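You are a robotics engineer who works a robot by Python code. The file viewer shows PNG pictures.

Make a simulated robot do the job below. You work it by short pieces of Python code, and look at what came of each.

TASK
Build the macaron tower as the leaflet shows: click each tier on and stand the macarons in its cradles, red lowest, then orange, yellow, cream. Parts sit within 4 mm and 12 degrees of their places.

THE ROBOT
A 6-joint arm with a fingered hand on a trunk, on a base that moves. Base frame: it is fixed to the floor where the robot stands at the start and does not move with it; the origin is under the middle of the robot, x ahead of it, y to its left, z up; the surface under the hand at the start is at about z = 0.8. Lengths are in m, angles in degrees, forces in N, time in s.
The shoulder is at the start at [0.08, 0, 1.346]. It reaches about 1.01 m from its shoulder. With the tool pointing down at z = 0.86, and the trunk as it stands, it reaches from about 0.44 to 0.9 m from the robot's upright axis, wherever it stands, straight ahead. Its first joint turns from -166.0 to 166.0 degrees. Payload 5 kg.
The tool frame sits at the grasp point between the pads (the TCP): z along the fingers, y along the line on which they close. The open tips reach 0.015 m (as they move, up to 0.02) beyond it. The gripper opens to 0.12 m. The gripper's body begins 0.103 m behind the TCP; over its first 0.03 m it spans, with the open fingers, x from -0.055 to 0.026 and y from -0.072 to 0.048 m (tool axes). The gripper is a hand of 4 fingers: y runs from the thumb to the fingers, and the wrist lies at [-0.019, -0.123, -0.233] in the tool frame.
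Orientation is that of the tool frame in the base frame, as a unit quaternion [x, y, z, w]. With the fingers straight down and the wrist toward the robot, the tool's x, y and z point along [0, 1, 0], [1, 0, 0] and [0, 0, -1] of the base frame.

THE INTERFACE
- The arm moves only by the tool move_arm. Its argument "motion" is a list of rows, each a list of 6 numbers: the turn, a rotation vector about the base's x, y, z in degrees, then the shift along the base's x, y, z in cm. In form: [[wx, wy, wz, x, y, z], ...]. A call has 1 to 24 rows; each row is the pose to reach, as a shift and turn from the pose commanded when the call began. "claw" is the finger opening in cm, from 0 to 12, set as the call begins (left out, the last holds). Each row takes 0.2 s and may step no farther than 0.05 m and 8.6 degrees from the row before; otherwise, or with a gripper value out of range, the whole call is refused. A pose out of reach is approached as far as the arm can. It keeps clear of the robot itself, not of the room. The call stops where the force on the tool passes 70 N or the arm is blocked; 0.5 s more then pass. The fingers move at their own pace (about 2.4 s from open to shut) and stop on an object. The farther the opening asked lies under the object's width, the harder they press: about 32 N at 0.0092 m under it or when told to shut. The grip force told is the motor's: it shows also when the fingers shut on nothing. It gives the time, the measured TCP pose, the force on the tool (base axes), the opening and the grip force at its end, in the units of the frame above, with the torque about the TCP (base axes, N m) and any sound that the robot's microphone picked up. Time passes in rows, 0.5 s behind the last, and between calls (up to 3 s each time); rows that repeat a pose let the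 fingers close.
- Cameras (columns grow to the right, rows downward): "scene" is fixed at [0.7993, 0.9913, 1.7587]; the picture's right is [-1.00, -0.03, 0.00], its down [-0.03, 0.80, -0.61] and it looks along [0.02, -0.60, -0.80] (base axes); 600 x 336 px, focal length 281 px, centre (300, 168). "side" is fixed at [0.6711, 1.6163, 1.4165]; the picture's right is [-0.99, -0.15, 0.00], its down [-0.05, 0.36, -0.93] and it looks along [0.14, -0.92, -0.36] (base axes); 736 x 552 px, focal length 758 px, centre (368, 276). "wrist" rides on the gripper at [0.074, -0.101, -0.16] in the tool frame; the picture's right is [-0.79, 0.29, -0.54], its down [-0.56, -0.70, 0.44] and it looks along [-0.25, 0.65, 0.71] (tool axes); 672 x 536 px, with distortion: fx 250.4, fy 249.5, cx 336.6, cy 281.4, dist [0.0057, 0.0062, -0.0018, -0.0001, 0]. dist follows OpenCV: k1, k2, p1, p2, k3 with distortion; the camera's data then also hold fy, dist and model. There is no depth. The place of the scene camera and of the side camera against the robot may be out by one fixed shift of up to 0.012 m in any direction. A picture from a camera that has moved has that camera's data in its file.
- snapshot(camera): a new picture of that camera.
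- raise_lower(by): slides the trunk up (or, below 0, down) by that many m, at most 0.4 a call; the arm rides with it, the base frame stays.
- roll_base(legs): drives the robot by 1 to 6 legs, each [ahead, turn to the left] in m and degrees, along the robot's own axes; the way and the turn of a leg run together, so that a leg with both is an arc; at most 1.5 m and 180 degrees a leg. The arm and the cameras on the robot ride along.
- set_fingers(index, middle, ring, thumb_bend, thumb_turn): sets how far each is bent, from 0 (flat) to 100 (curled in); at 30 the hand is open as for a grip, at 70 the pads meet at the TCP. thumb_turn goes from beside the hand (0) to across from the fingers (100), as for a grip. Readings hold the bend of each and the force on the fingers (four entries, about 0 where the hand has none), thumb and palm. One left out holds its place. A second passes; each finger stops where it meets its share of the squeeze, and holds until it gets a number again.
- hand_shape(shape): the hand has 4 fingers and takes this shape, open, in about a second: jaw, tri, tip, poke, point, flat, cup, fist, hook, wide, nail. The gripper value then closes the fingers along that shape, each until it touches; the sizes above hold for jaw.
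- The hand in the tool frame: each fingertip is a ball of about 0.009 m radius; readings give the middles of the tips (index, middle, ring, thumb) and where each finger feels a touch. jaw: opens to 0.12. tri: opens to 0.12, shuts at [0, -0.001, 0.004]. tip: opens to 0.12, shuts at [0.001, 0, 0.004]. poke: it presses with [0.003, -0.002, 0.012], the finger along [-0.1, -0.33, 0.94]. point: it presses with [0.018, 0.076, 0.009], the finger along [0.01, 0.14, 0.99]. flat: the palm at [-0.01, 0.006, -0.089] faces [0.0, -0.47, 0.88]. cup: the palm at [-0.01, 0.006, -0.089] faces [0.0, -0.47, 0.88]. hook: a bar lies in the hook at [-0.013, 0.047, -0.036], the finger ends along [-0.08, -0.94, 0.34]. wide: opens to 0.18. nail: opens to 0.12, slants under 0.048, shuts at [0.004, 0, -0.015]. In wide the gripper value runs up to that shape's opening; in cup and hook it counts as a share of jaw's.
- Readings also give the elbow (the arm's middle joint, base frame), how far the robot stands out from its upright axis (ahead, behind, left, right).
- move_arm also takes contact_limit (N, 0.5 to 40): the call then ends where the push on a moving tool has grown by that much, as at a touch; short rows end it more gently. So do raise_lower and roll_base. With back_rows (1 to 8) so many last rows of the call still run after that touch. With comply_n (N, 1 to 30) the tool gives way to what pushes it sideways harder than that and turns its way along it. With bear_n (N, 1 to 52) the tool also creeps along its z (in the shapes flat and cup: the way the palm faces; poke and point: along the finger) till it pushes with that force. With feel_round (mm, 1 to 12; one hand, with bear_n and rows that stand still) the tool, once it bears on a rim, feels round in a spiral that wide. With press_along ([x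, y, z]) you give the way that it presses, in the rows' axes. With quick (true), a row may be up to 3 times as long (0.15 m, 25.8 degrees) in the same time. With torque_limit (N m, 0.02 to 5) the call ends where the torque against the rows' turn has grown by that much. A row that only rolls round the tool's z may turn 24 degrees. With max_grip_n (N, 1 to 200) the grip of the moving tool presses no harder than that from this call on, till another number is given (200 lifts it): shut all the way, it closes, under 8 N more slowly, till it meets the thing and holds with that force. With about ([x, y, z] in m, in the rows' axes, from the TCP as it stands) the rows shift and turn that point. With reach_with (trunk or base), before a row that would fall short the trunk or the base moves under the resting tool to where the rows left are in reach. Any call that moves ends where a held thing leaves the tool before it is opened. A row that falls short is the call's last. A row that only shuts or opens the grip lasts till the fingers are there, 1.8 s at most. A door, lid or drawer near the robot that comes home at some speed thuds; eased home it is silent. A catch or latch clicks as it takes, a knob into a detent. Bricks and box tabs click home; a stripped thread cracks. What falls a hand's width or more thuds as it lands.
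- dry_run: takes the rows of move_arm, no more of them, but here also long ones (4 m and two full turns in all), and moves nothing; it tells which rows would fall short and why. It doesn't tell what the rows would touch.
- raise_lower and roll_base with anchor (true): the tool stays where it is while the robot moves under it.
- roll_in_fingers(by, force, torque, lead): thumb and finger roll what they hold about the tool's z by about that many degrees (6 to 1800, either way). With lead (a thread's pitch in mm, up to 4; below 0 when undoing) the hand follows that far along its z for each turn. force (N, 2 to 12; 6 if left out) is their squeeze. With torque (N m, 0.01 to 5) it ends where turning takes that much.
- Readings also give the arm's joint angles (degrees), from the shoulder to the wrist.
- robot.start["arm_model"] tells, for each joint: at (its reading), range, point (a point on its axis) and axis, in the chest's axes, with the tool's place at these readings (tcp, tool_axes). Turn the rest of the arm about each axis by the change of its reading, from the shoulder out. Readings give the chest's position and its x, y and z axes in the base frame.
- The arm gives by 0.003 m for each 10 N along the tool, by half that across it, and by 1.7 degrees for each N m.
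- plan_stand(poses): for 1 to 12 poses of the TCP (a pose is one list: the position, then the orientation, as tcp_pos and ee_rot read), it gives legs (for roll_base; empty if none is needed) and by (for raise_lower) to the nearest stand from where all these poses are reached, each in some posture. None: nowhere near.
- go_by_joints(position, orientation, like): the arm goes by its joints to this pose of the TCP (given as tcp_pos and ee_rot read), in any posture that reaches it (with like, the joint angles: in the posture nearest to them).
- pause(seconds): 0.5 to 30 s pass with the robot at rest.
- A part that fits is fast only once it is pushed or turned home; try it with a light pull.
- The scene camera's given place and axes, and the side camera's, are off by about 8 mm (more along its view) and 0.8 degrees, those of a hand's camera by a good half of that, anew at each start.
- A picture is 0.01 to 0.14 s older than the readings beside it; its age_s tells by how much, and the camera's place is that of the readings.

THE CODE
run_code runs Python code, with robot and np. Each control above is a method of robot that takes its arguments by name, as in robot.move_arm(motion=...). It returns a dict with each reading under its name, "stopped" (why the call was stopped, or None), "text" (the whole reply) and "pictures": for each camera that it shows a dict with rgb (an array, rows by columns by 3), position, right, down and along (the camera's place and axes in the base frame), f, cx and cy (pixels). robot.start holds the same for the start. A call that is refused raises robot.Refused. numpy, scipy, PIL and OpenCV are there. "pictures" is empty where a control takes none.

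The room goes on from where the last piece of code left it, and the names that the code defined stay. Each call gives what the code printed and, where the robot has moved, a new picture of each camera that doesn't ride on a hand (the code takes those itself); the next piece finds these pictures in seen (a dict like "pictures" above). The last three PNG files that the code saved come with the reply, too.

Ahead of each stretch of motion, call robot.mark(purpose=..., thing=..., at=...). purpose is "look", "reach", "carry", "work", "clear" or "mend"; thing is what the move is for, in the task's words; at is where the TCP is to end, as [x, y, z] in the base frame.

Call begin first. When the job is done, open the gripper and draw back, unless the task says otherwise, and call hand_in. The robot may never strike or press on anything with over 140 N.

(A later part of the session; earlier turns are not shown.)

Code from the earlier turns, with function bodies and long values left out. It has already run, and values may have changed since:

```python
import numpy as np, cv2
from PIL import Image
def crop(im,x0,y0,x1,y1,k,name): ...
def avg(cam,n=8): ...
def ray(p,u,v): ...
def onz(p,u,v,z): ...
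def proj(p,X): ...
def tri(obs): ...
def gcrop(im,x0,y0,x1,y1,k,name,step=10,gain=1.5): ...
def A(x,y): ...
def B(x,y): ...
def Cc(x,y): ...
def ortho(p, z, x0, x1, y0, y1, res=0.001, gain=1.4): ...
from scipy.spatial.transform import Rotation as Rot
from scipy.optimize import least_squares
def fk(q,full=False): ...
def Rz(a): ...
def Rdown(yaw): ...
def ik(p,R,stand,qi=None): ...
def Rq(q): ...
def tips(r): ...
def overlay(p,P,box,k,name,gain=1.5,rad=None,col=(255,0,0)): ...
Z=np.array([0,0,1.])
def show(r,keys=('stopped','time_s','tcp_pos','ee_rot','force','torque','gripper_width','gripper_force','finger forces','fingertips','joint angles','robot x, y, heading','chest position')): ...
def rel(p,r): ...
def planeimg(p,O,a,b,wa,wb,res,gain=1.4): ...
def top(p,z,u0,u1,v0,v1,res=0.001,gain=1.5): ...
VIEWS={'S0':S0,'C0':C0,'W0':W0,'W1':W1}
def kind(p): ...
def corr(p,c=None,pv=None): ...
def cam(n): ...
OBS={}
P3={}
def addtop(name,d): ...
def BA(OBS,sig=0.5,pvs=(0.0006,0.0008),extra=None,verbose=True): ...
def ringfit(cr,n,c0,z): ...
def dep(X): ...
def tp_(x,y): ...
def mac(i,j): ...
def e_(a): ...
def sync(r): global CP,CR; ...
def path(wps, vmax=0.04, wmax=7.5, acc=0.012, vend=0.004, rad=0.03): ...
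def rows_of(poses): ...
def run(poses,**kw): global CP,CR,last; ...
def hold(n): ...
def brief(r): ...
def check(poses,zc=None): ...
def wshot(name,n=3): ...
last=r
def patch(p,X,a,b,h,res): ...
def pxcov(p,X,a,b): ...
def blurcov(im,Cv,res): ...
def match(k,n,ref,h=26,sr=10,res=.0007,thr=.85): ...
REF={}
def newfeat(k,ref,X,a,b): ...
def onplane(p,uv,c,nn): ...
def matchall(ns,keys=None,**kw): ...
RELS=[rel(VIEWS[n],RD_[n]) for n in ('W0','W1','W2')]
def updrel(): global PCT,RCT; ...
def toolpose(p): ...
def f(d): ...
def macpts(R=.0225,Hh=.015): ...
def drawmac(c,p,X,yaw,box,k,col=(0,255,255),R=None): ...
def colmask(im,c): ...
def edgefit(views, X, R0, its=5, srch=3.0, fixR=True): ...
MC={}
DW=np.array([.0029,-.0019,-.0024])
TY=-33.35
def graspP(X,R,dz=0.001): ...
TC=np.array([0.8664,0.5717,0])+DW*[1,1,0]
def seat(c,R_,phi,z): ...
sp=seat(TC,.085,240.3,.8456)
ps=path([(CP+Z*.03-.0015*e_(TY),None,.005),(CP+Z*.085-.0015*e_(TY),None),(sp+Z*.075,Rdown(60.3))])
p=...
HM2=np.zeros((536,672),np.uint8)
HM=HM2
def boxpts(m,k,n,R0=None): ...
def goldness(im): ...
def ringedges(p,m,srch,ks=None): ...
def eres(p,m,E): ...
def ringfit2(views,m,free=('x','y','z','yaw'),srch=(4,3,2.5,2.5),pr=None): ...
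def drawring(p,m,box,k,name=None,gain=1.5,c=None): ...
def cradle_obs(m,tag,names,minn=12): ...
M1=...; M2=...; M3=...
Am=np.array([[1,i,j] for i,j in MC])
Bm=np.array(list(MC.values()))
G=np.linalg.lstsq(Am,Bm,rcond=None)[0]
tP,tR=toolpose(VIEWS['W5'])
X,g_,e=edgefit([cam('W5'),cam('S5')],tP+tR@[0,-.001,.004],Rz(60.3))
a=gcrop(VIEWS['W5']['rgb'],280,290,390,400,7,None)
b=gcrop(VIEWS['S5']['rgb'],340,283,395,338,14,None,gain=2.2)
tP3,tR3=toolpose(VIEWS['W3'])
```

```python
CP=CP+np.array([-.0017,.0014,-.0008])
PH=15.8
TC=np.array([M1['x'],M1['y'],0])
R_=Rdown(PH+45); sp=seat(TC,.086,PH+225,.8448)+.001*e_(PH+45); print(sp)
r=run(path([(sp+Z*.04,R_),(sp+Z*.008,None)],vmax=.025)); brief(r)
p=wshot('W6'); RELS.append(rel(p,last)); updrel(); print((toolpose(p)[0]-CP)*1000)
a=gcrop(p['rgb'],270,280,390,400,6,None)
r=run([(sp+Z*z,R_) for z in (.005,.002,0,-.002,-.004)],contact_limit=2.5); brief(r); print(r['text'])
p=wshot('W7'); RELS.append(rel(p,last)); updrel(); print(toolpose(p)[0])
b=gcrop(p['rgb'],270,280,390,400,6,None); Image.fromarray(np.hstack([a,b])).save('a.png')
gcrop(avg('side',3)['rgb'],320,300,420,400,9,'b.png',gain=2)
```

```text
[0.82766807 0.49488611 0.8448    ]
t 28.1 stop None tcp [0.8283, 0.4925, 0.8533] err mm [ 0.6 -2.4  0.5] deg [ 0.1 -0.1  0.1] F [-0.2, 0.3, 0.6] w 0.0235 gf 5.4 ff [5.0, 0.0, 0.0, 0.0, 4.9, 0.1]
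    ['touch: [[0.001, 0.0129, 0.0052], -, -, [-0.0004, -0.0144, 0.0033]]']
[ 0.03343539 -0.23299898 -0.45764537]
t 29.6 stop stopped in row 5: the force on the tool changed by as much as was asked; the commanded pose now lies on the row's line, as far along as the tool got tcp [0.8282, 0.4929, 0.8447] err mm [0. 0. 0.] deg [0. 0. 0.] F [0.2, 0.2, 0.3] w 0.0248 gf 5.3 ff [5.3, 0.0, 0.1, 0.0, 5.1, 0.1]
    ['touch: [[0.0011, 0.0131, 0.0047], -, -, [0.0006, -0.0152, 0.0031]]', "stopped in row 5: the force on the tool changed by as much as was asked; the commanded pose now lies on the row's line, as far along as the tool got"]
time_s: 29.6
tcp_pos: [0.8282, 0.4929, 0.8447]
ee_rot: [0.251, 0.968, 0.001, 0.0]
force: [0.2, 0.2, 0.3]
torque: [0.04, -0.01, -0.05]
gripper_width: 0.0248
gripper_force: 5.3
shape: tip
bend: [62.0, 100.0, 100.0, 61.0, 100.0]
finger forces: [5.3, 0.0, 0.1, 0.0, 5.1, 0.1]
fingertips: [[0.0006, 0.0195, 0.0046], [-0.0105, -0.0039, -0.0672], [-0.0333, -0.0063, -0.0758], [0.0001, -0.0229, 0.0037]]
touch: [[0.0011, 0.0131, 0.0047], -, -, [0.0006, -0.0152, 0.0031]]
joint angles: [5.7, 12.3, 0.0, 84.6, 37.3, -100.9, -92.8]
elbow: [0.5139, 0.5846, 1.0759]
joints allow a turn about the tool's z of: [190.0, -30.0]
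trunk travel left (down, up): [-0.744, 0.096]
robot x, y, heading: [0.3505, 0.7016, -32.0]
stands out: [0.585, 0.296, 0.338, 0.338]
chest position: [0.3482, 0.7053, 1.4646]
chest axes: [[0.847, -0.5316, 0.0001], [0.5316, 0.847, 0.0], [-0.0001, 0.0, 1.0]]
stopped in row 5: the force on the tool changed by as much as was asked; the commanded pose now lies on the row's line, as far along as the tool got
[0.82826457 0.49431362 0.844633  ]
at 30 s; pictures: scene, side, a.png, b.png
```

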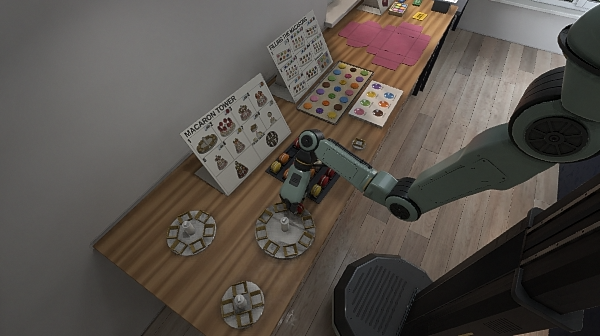

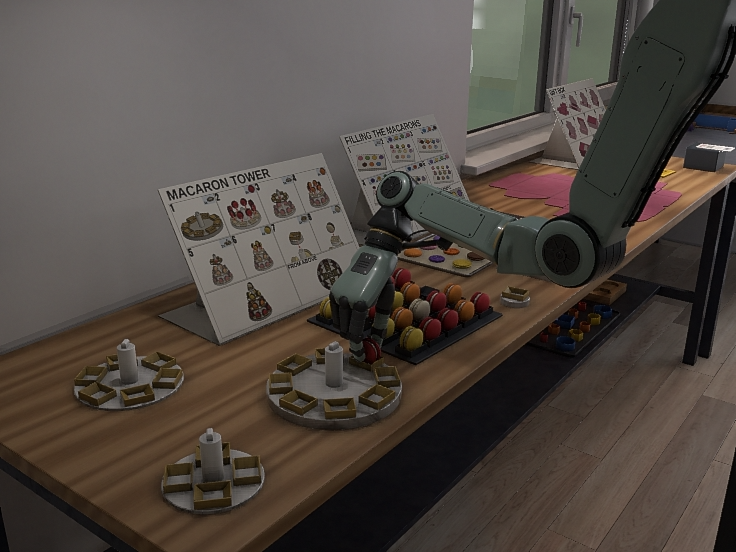

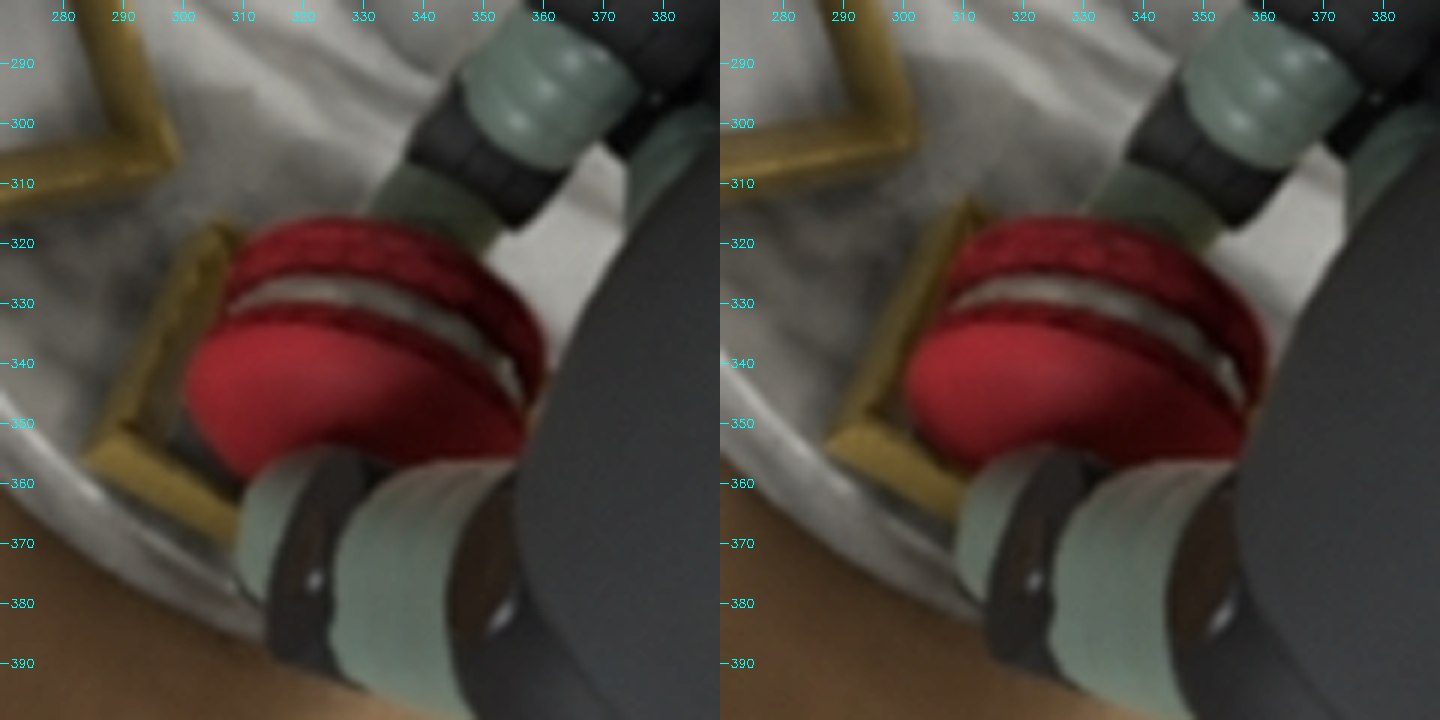

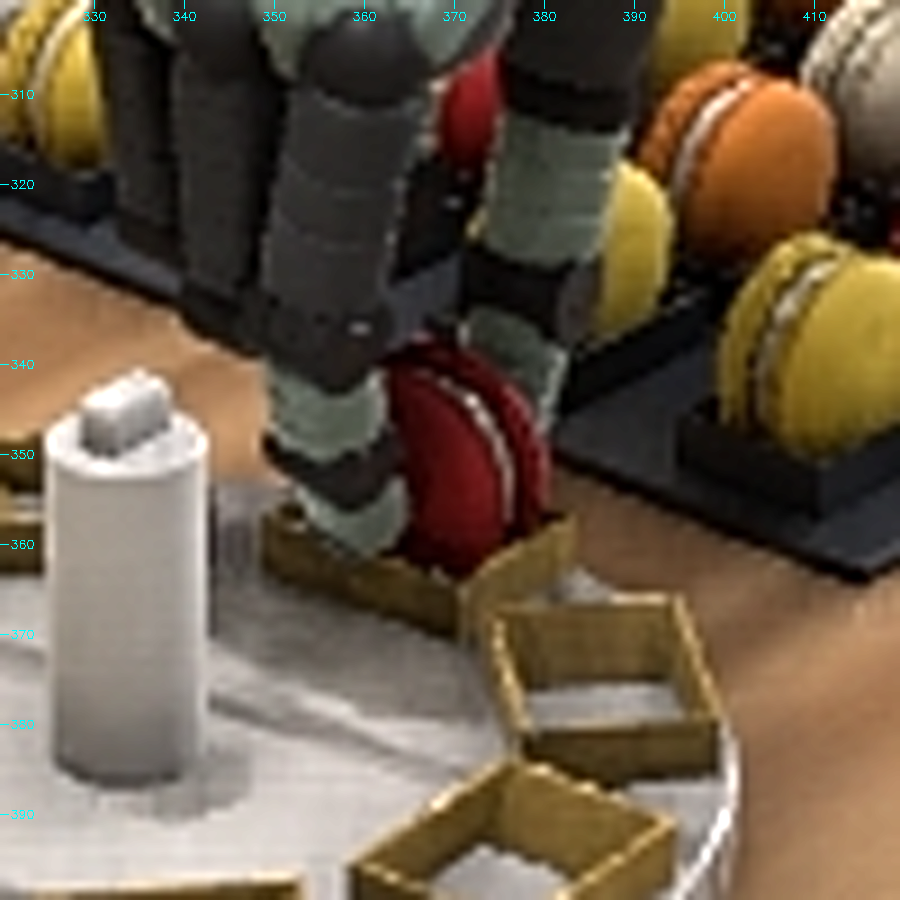

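```python
CP=np.array([sp[0],sp[1],.8446]); CR=R_
ZG=0.833
def trayP(i,j):
    X=G[0]+i*G[1]+j*G[2]; return np.array([X[0],X[1],ZG])+.001*e_(TY)
def fl(p): return [float(round(x,4)) for x in p]
def atz(p,z): return np.array([p[0],p[1],z])
ERR=[]
def shot(name):
    p=wshot(name,2); RELS.append(rel(p,last)); updrel(); tP,tR=toolpose(p); ERR.append(tP-CP); print('   cam err mm',((tP-CP)*1000).round(1),'deg',np.degrees(Rot.from_matrix(tR@CR.T).as_rotvec()).round(1)); return p
def leave_and_pick(i,j,name,zup,claw=4.5,ztray=.905,g=None,R=None):
    g=trayP(i,j) if g is None else g; R=Rdown(TY) if R is None else R
    ps=hold(2)+path([(atz(CP,zup),None),(atz(g,ztray),R),(g,None)])
    if not check(ps): raise Exception('reach')
    robot.mark(purpose='reach',thing=name,at=fl(g))
    r=run(ps,claw=claw); brief(r)
    if r['stopped']: raise Exception('stopped')
    return r
def grip(n=5,lo=.018,hi=.029):
    r=run(hold(2),claw=0,max_grip_n=n); brief(r)
    if not(lo<r['gripper_width']<hi) or r['finger forces'][0]<2: raise Exception('grip')
    return r
r=leave_and_pick(0,1,'second red macaron',.915)
p=shot('W8'); a=gcrop(p['rgb'],260,260,410,410,5,None,step=20)
r=grip(); p=shot('W9'); b=gcrop(p['rgb'],260,260,410,410,5,None,step=20); Image.fromarray(np.hstack([a,b])).save('a.png')
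gcrop(avg('side',3)['rgb'],260,290,460,430,6,'b.png',gain=2)
```

```text
22 rows; bad [] qmin [   5.   -9.    0.   85.   10. -109.  -92.] qmax [ 19.  13.   0. 118.  39. -63. -15.]
t 35.5 stop None tcp [0.7301, 0.3636, 0.8324] err mm [ 0.8 -1.6 -0.6] deg [ 0.1  0.1 -0.1] F [-0.1, -0.5, -0.1] w 0.0447 gf 0.0 ff [0.0, 0.0, 0.0, 0.1, 0.0, 0.0]
   cam err mm [ 0.6 -1.1 -0.3] deg [ 0.1 -0.1 -0.1]
t 37.4 stop None tcp [0.7302, 0.3636, 0.8327] err mm [ 0.9 -1.6 -0.3] deg [ 0.1  0.1 -0.1] F [-0.7, -0.2, -0.2] w 0.0231 gf 4.6 ff [4.6, 0.1, 0.1, 0.0, 4.5, 0.0]
    ['mean force: [0.15, -0.01, 0.0]', 'touch: [[0.0017, 0.0108, 0.0046], -, -, [-0.0001, -0.0162, 0.0033]]']
   cam err mm [ 0.7 -1.  -0.2] deg [ 0.1 -0.1 -0.1]
at 37 s; pictures: scene, side, a.png, b.png
```

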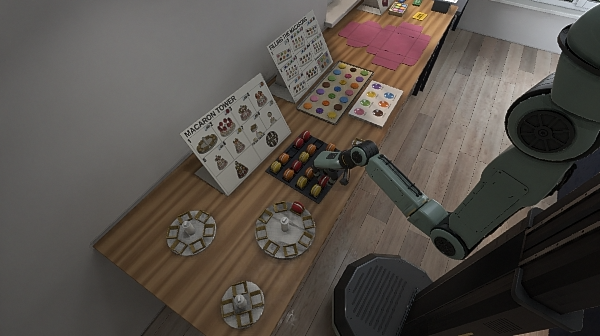

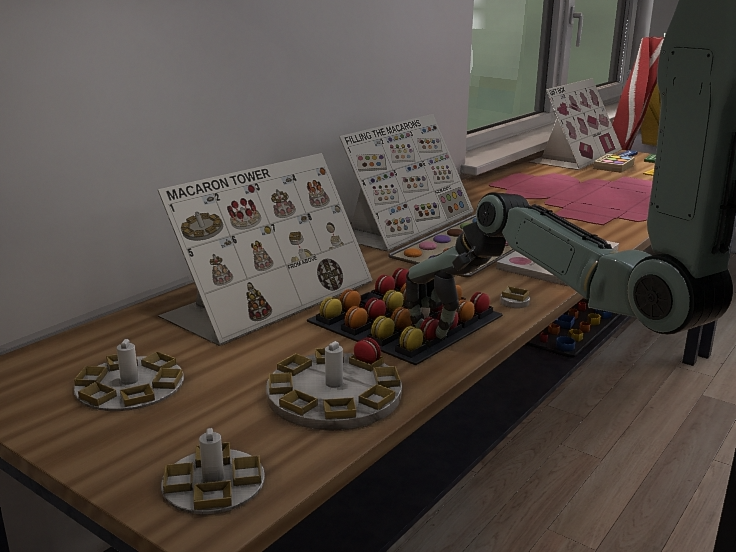

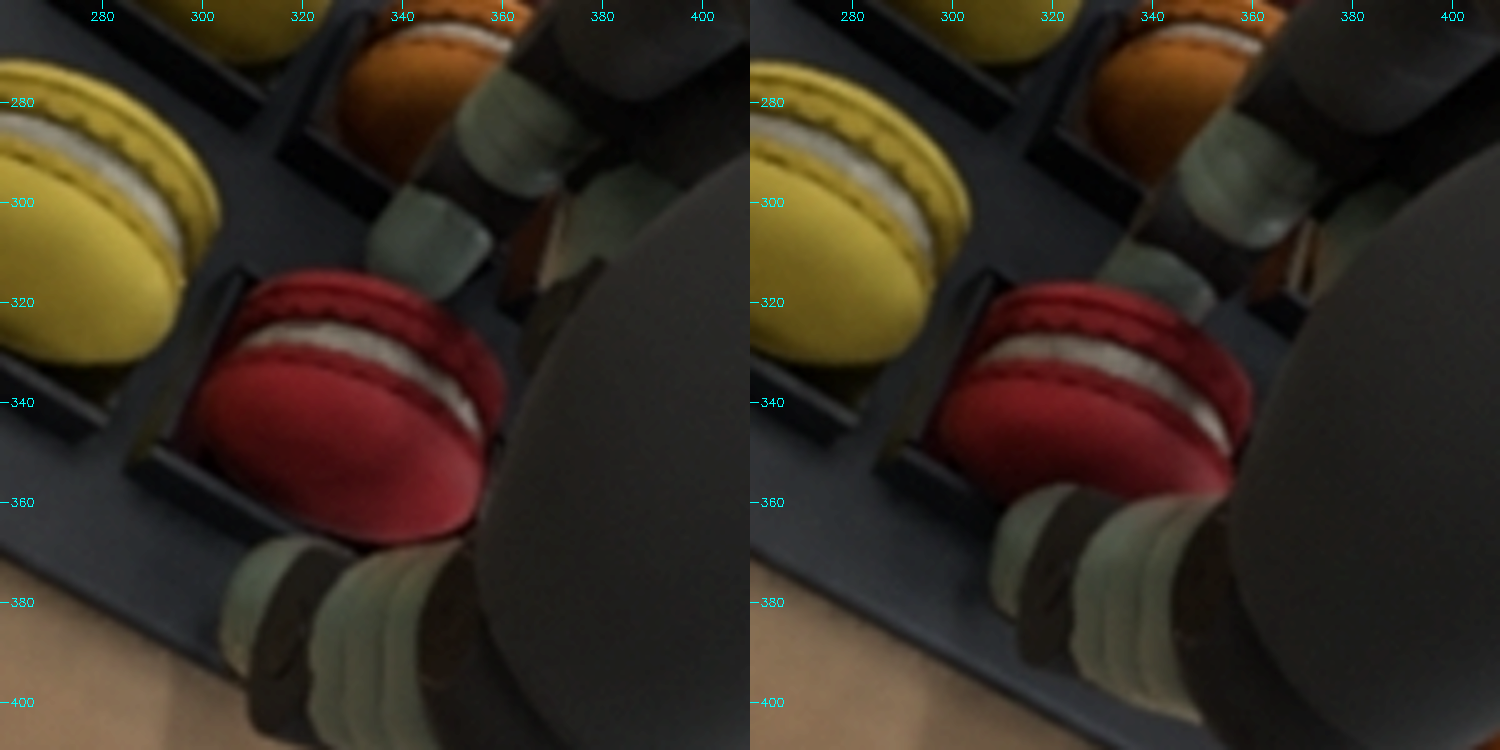

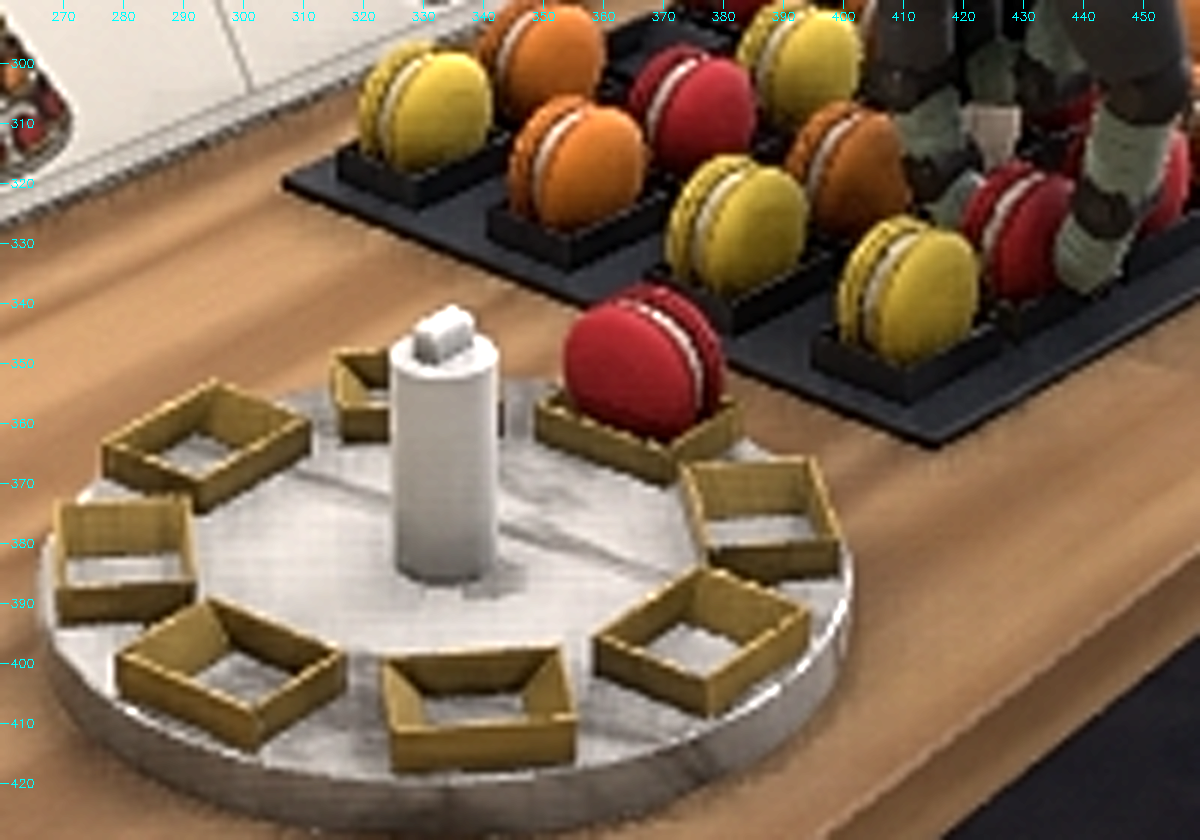

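```python
def heldoff(r):
    f=np.array(r['fingertips']); return np.array([0.0003,(f[0,1]+f[3,1])/2+.0005,0])
def place(c,Rr,phi,yaw,z,name,zcarry,ztray=.91,R=None,off=None,do=True):
    R=Rdown(yaw) if R is None else R
    off=heldoff(last) if off is None else off
    sp=seat(c,Rr,phi,z)-R@off
    ps=path([(atz(CP,ztray),None),(atz(sp,zcarry),R),(sp,None)],vend=.002)
    ps=ps+[ps[-1]]
    if not check(ps): raise Exception('reach')
    robot.mark(purpose='carry',thing=name,at=fl(sp))
    r=run(ps); brief(r)
    if r['stopped']: raise Exception('stopped')
    return r
print(last['fingertips'])
CP=CP+np.array([.0005,-.0007,-.0003])
r=place(TC,.086,PH+90,PH-90,.8448,'red macaron 2 to its cradle on the base',.94,ztray=.925)
p=shot('W10'); gcrop(p['rgb'],0,100,500,536,2,'a.png',step=20)
gcrop(avg('side',3)['rgb'],260,290,460,430,6,'b.png',gain=2)
```

```text
[[0.0015, 0.0177, 0.0051], [-0.0109, -0.0028, -0.0647], [-0.0326, -0.0076, -0.0729], [-0.0002, -0.0248, 0.0039]]
17 rows; bad [] qmin [ -47.  -12.    0.   98.  -39. -108.  -19.] qmax [ 19.   3.   0. 126.  12. -64.  84.]
t 41.3 stop None tcp [0.8469, 0.6465, 0.8454] err mm [ 0.6 -2.3  0.6] deg [-0.1 -0.1 -0.1] F [0.7, 0.0, -0.9] w 0.0232 gf 5.3 ff [4.4, 0.0, 0.1, 0.0, 4.4, 0.0]
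    ['touch: [[0.0023, 0.0112, 0.005], -, -, [-0.0002, -0.0164, 0.0026]]']
   cam err mm [-1.3 -0.8  0.6] deg [-0.1 -0.1  0. ]
at 41 s; pictures: scene, side, a.png, b.png
```

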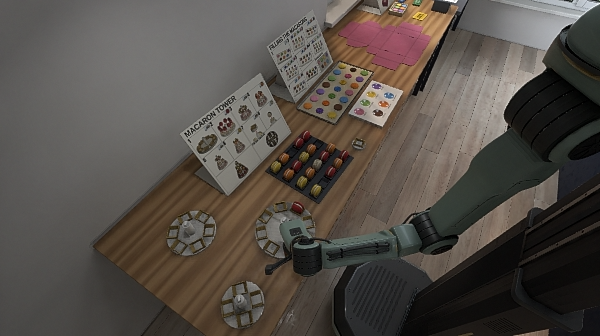

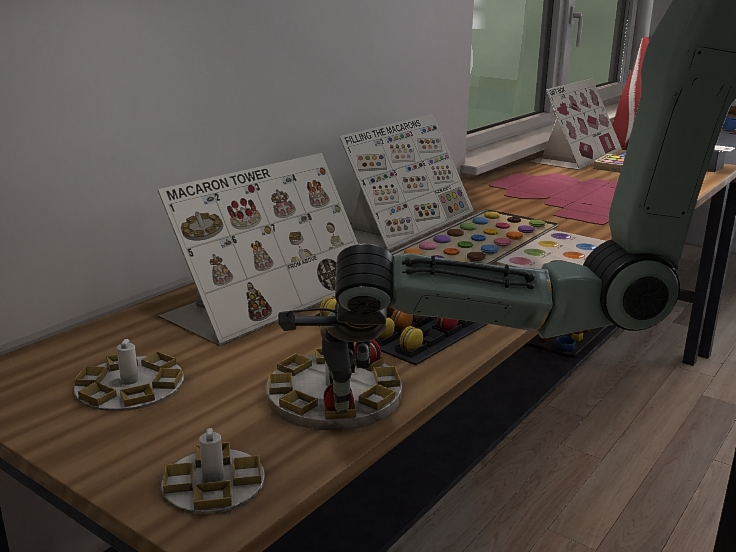

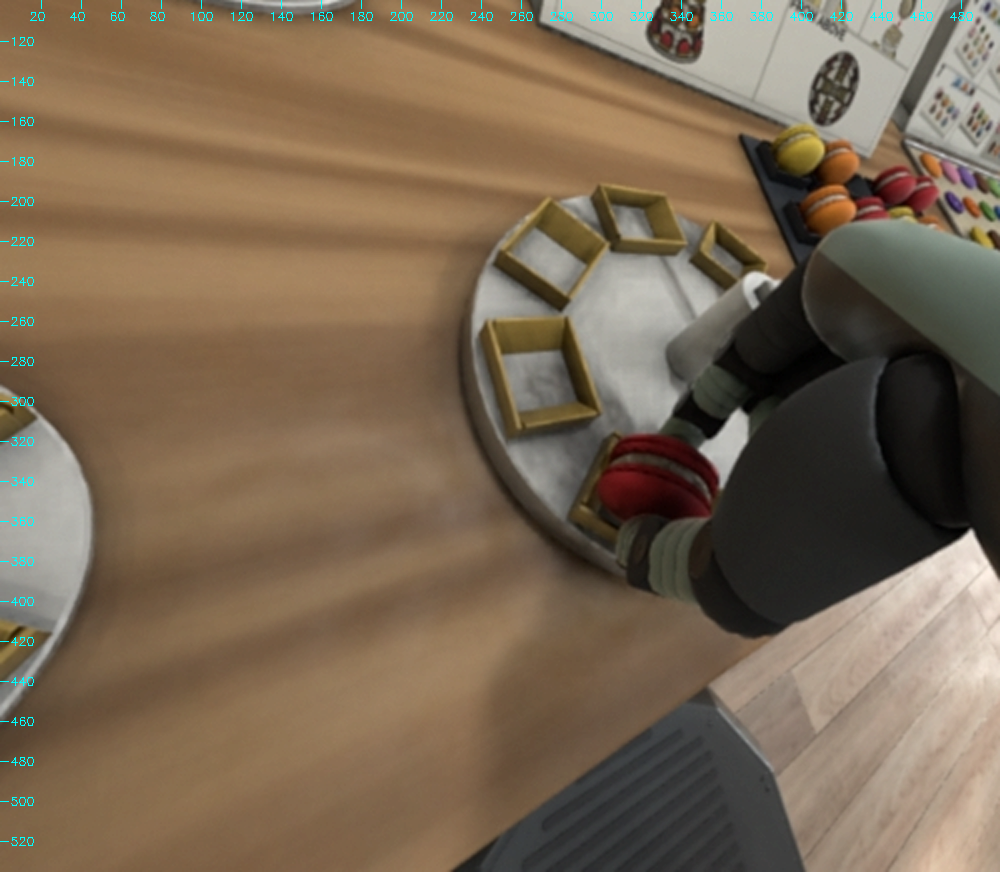

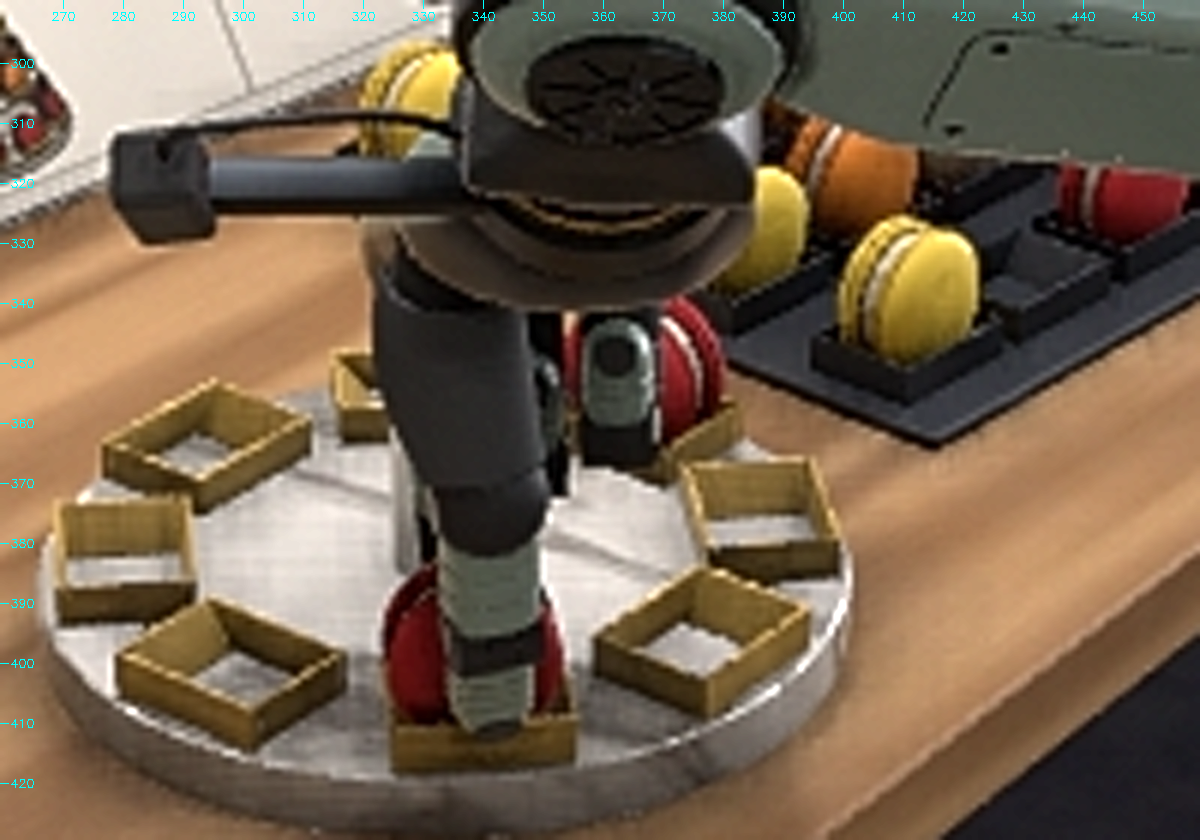

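```python
print(ringfit2([cam('W10')],M1,free=('x','y','z','yaw'),srch=(3,2.5)) and '')
matchall(['W10'],keys=[k for k in REF if k[0]=='L']); cradle_obs(M1,'b',['W10','W6','W7'])
BA(OBS,sig=.3)
M1=ringfit2([cam('W5'),cam('W10'),cam('S0'),cam('C0')],M1,free=('x','y','z','yaw','R'),srch=(3,2.5))
def regrid():
    global G
    for (i,j) in list(MC): MC[i,j]=edgefit([cam('W1'),cam('W2'),cam('S0')],MC[i,j],Rz(-33.4),its=3)[0]
    Am=np.array([[1,i,j] for i,j in MC]); Bm=np.array(list(MC.values())); G=np.linalg.lstsq(Am,Bm,rcond=None)[0]; print(G.round(4))
regrid()
```

```text
{'x': 0.868, 'y': 0.5682, 'z': 0.8195, 'yaw': 15.9523} [231] [0.23]

C0 59 med 0.10 max 0.55 
S0 60 med 0.06 max 0.65 
W0 28 med 0.05 max 0.20 [ 0.06 -0.09  0.12 -0.02 -0.02 -0.01]
W1 42 med 0.05 max 0.32 [-0.05  0.13 -0.55  0.03 -0.01  0.03]
W10 24 med 0.08 max 0.15 [ 0.09 -0.07 -0.1   0.02 -0.   -0.01]
W2 24 med 0.05 max 0.14 [-0.46  0.2   0.47 -0.03  0.02 -0.  ]
W3 8 med 0.09 max 0.13 [ 0.37 -0.34 -0.04  0.   -0.   -0.  ]
W5 12 med 0.19 max 0.41 [ 0.57  0.13 -0.05  0.   -0.   -0.01]
W6 4 med 0.18 max 0.28 [-0.3  -0.12  0.34  0.01 -0.   -0.  ]
W7 4 med 0.23 max 0.38 [-0.28  0.14 -0.19 -0.01  0.01  0.01]
S [ 2.3 -2.6 -5.6] [-0.18  0.48  0.03] sd [2.  3.8 2.3] [0.07 0.08 0.09]
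C [-0.   3.4 -3.9] [-0.69 -0.08 -0.02] sd [2.7 3.8 3.2] [0.16 0.14 0.09]
W [ 2.6 -4.7  5.7] [-0.17  0.13 -0.4 ] sd [2.  1.7 2.6] [0.07 0.06 0.05]
{'x': 0.8689, 'y': 0.5695, 'z': 0.8204, 'yaw': 15.8493, 'R': 0.0858} [177, 239, 247, 113] [0.28, 0.3, 0.28, 0.21]
[[ 7.586e-01  4.112e-01  8.320e-01]
 [ 5.530e-02 -3.630e-02 -2.000e-04]
 [-2.970e-02 -4.500e-02  2.000e-04]]
at 41 s; pictures: none, as the robot has not moved
```

```python
TC=np.array([M1['x'],M1['y'],0]); PH=15.85
def tyaw(phi): return (phi+101)%180-101
def panel(p): return gcrop(p['rgb'],260,260,410,410,4,None,step=20)
def red(i,j,k,n,zup,zc):
    leave_and_pick(i,j,'red macaron %d'%n,zup,ztray=max(.905,zup-.015))
    grip(); a=panel(shot('Wg%d'%n))
    place(TC,.0858,PH+45*k,tyaw(PH+45*k),.8444,'red macaron %d to its cradle on the base'%n,zc,ztray=max(.91,zc-.015))
    b=panel(shot('Wp%d'%n)); 
    if np.linalg.norm(last['force'])>5: raise Exception('force')
    return np.hstack([a,b])
CP=CP+np.array([-.0003,-.0005,.0002])
ims=[red(0,2,1,3,.93,.94)]; Image.fromarray(np.vstack(ims)).save('a.png')
ims.append(red(0,4,0,4,.935,.94)); Image.fromarray(np.vstack(ims)).save('a.png')
gcrop(avg('side',3)['rgb'],260,290,460,430,6,'b.png',gain=2)
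```

```text
19 rows; bad [] qmin [ -47.  -13.    0.   98.  -39. -106.  -29.] qmax [ 27.   2.   0. 125.  17. -65.  83.]
t 46.6 stop None tcp [0.6999, 0.3199, 0.8319] err mm [-0.2 -0.8 -1.1] deg [0.1 0.1 0.2] F [-0.4, 1.1, 0.4] w 0.0444 gf 0.0 ff [0.1, 0.1, 0.0, 0.0, 0.0, 0.1]
t 48.4 stop None tcp [0.6999, 0.3198, 0.832] err mm [-0.2 -0.9 -1. ] deg [0.  0.  0.2] F [-0.2, -0.9, 0.6] w 0.0192 gf 5.2 ff [6.3, 0.0, 0.0, 0.0, 5.8, 0.0]
    ['mean force: [0.04, -0.18, 0.36]', 'touch: [[0.0015, 0.0128, 0.0062], -, -, [0.0003, -0.0151, 0.0037]]']
   cam err mm [-1.5 -0.4 -0.8] deg [ 0.  -0.   0.1]
23 rows; bad [] qmin [ -16.   -6.    0.   84.   15. -100.  -76.] qmax [ 27.  14.   0. 119.  37. -67. -23.]
t 53.3 stop None tcp [0.9141, 0.6457, 0.8451] err mm [2.5 0.4 0.7] deg [0.1 0.1 0.2] F [0.5, -0.8, 2.9] w 0.0193 gf 5.2 ff [3.8, 0.1, 0.0, 0.0, 3.8, 0.0]
    ['touch: [[0.0012, 0.0122, 0.0042], -, -, [0.0001, -0.0156, 0.0021]]']
   cam err mm [2.5 1.8 1.4] deg [0.1 0.2 0.2]
23 rows; bad [] qmin [ -16.   -1.    0.   84.   23. -100.  -76.] qmax [ 42.  14.   0. 114.  37. -70. -38.]
t 59.6 stop None tcp [0.641, 0.2308, 0.8333] err mm [0.3 0.1 0.3] deg [ 0.1  0.1 -0.2] F [0.0, -0.5, -0.3] w 0.0447 gf 0.1 ff [0.1, 0.0, 0.0, 0.1, 0.1, 0.1]
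t 61.5 stop None tcp [0.643, 0.2302, 0.8351] err mm [ 2.3 -0.5  2.1] deg [ 0.1  0.1 -0.2] F [0.1, -0.4, -1.0] w 0.0218 gf 5.0 ff [5.4, 0.1, 0.0, 0.0, 4.6, 0.0]
    ['mean force: [0.46, -0.17, 0.19]', 'touch: [[0.0026, 0.0118, 0.0062], -, -, [-0.0002, -0.0157, 0.0025]]']
   cam err mm [1.8 0.7 0.4] deg [-0.  -0.  -0.3]
22 rows; bad [] qmin [-16.  -1.   0.  90.  19. -84. -43.] qmax [ 42.  10.   0. 116.  24. -67. -29.]
t 66.2 stop None tcp [0.955, 0.5922, 0.845] err mm [ 0.5 -1.2  0.6] deg [0.  0.  0.2] F [0.2, -0.8, 2.1] w 0.0216 gf 4.6 ff [5.6, 0.1, 0.0, 0.0, 5.3, 0.1]
    ['touch: [[0.0027, 0.0109, 0.0058], -, -, [-0.0002, -0.0172, 0.002]]']
   cam err mm [ 0.5 -0.2  1. ] deg [-0.  -0.1  0.1]
at 66 s; pictures: scene, side, a.png, b.png
```

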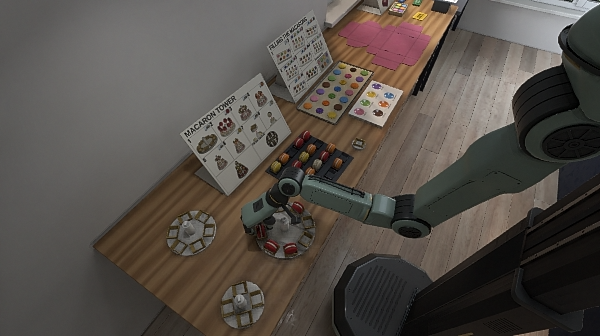

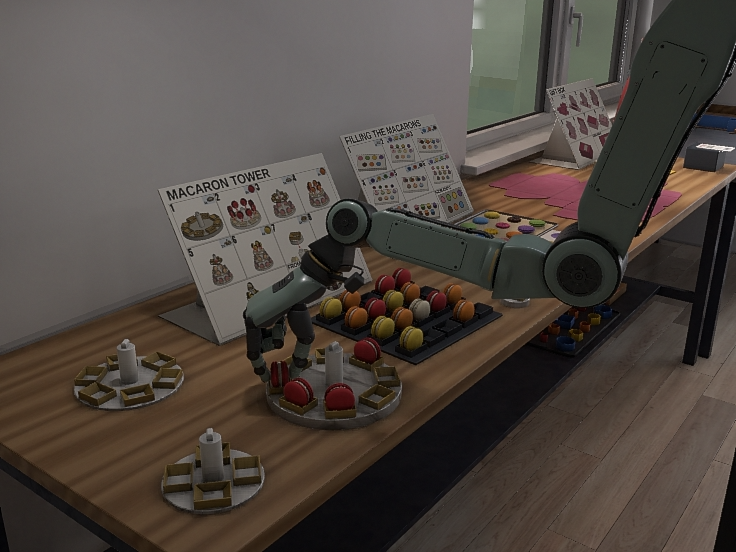

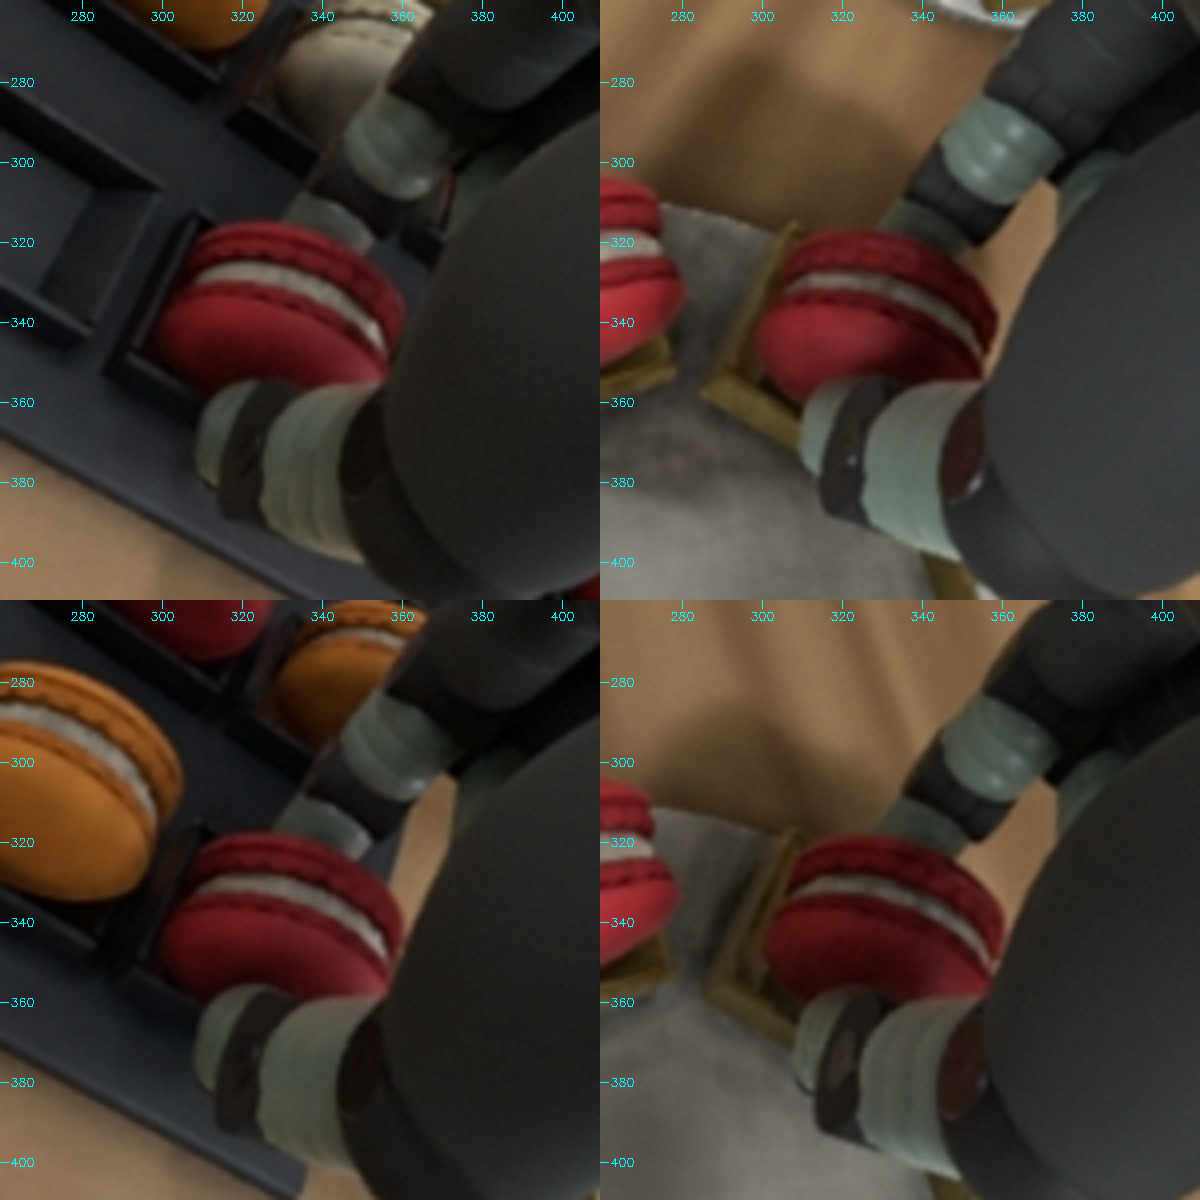

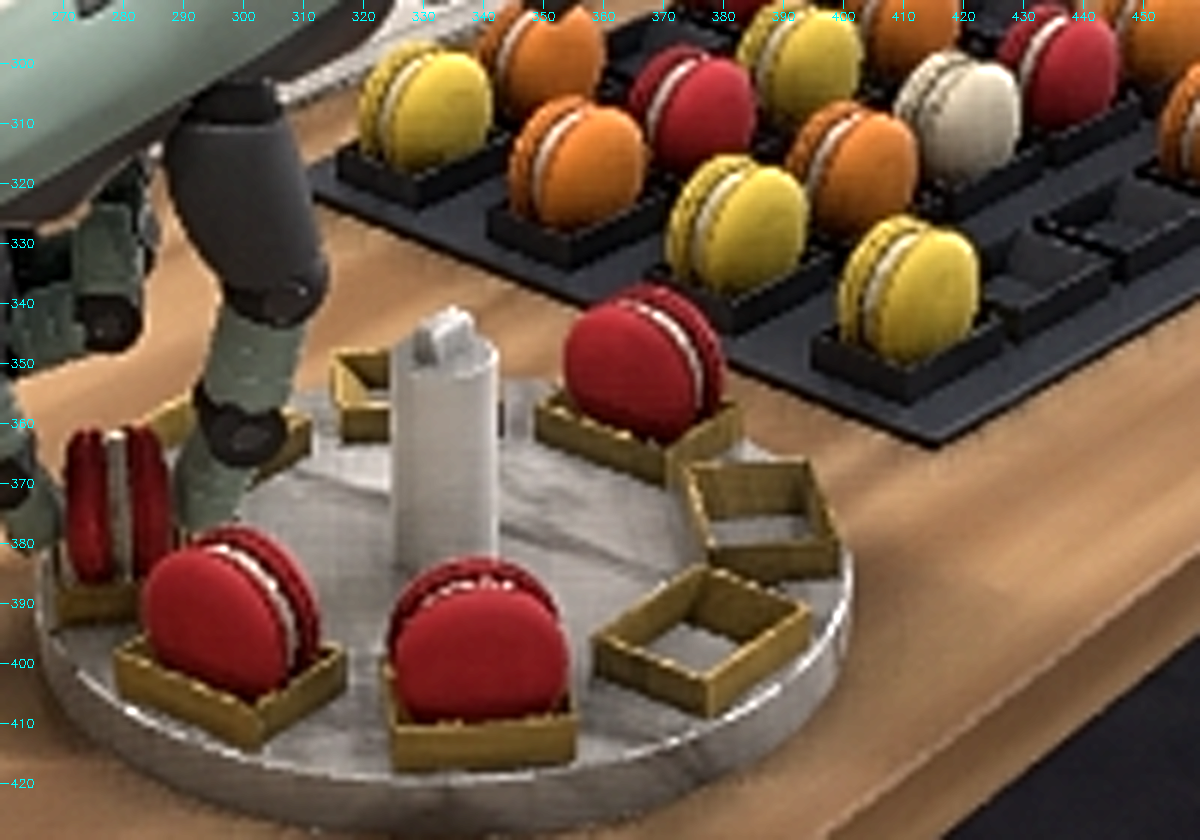

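```python
VIEWS['Sprof']=avg('side',4); PROF=(CP.copy(),CR.copy(),np.array(last['fingertips']))
im=planeimg(cam('Sprof'),CP+CR@np.array([0,.1,-.16]),-CR[:,1],CR[:,2],.2,.2,.0002,2.2)
for t in np.arange(-.1,.1,.01):
    X=int((.1-t)/.0002); cv2.line(im,(X,0),(X,1000),(0,255,255) if abs(t)<1e-6 else (90,140,140),1); cv2.putText(im,'%d'%round(t*1000),(X-10,12),0,.4,(255,255,0))
for t in np.arange(-.16,.04,.01):
    Y=int((t+.16)/.0002); cv2.line(im,(0,Y),(1000,Y),(0,255,255) if abs(t)<1e-6 else (90,140,140),1); cv2.putText(im,'%d'%round(t*1000),(2,Y),0,.4,(255,255,0))
Image.fromarray(im).save('c.png'); print(PROF[2])
def trayP(i,j):
    X=G[0]+i*G[1]+j*G[2]; return np.array([X[0],X[1],ZG])+.0018*e_(TY)
CP=CP+np.array([.0006,.0002,.0005])
ims=[red(1,3,3,5,.915,.94)]; Image.fromarray(np.vstack(ims)).save('a.png')
ims.append(red(2,1,7,6,.935,.92)); Image.fromarray(np.vstack(ims)).save('a.png')
gcrop(avg('side',3)['rgb'],260,290,460,430,6,'b.png',gain=2)
```

```text
[[ 0.0025  0.0183  0.0061]
 [-0.0115 -0.0026 -0.0671]
 [-0.0333 -0.0056 -0.0751]
 [-0.0005 -0.0254  0.004 ]]
20 rows; bad [] qmin [-16.   2.   0.  90.  17. -78. -34.] qmax [ 30.   9.   0. 108.  20. -65. -27.]
t 71.5 stop None tcp [0.7269, 0.2388, 0.8336] err mm [ 0.5 -0.1  0.6] deg [-0.  -0.2  0.2] F [-0.3, 0.2, 0.0] w 0.0475 gf 0.0 ff [0.0, 0.0, 0.0, 0.1, 0.0, 0.0]
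t 73.6 stop None tcp [0.7267, 0.2391, 0.8341] err mm [0.3 0.2 1.1] deg [-0.1 -0.3  0.2] F [0.2, 0.4, 0.7] w 0.0226 gf 4.5 ff [5.1, 0.0, 0.0, 0.1, 5.2, 0.0]
    ['mean force: [0.05, 0.09, 0.03]', 'touch: [[0.0008, 0.0144, 0.0047], -, -, [-0.0006, -0.0139, 0.004]]']
   cam err mm [-0.4  0.4  2. ] deg [-0.2 -0.2  0.2]
19 rows; bad [] qmin [-31. -17.   0.  93. -18. -81. -31.] qmax [ 30.   6.   0. 130.  19. -66.  30.]
t 77.1 stop None tcp [0.7945, 0.6117, 0.8753] err mm [ 0.3  0.9 30.9] deg [0.  0.2 0.2] F [-0.5, -0.2, -0.3] w 0.0235 gf 4.5 ff [5.0, 0.0, 0.1, 0.0, 5.0, 0.1]
    ['touch: [[0.0011, 0.0135, 0.0047], -, -, [-0.0002, -0.0138, 0.0037]]', "out of reach, approached as far as the arm can: row 16 (row 16: the arm would meet the robot's body; short by 0.013 m and 0.0 degrees)"]
   cam err mm [-0.4  1.5 29.8] deg [0.1 0.  0.2]
18 rows; bad [] qmin [-31. -17.   0.  87. -18. -80. -14.] qmax [ 13.  10.   0. 129.   8. -60.  30.]
t 82.3 stop None tcp [0.8418, 0.2921, 0.8641] err mm [ 0.7 -0.5 31.1] deg [0.1 0.2 0.1] F [-0.2, 0.3, -0.6] w 0.0436 gf 0.1 ff [0.0, 0.0, 0.1, 0.0, 0.1, 0.1]
t 84.6 stop None tcp [0.8418, 0.292, 0.8644] err mm [ 0.7 -0.6 31.4] deg [0.  0.2 0.1] F [-0.3, -0.1, 0.0] w 0.0 gf 4.9 ff [0.1, 0.0, 0.1, 0.0, 0.1, 0.1]
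    ['mean force: [0.11, -0.06, 0.11]']
Traceback (most recent call last):
  File "code24", line 13, in <module>
    ims.append(red(2,1,7,6,.935,.92)); Image.fromarray(np.vstack(ims)).save('a.png')
               ~~~^^^^^^^^^^^^^^^^^^
  File "code23", line 7, in red
    grip(); a=panel(shot('Wg%d'%n))
    ~~~~^^
  File "code20", line 21, in grip
    if not(lo<r['gripper_width']<hi) or r['finger forces'][0]<2: raise Exception('grip')
                                                                 ^^^^^^^^^^^^^^^^^^^^^^^
Exception: grip
at 85 s; pictures: scene, side, c.png, a.png
```

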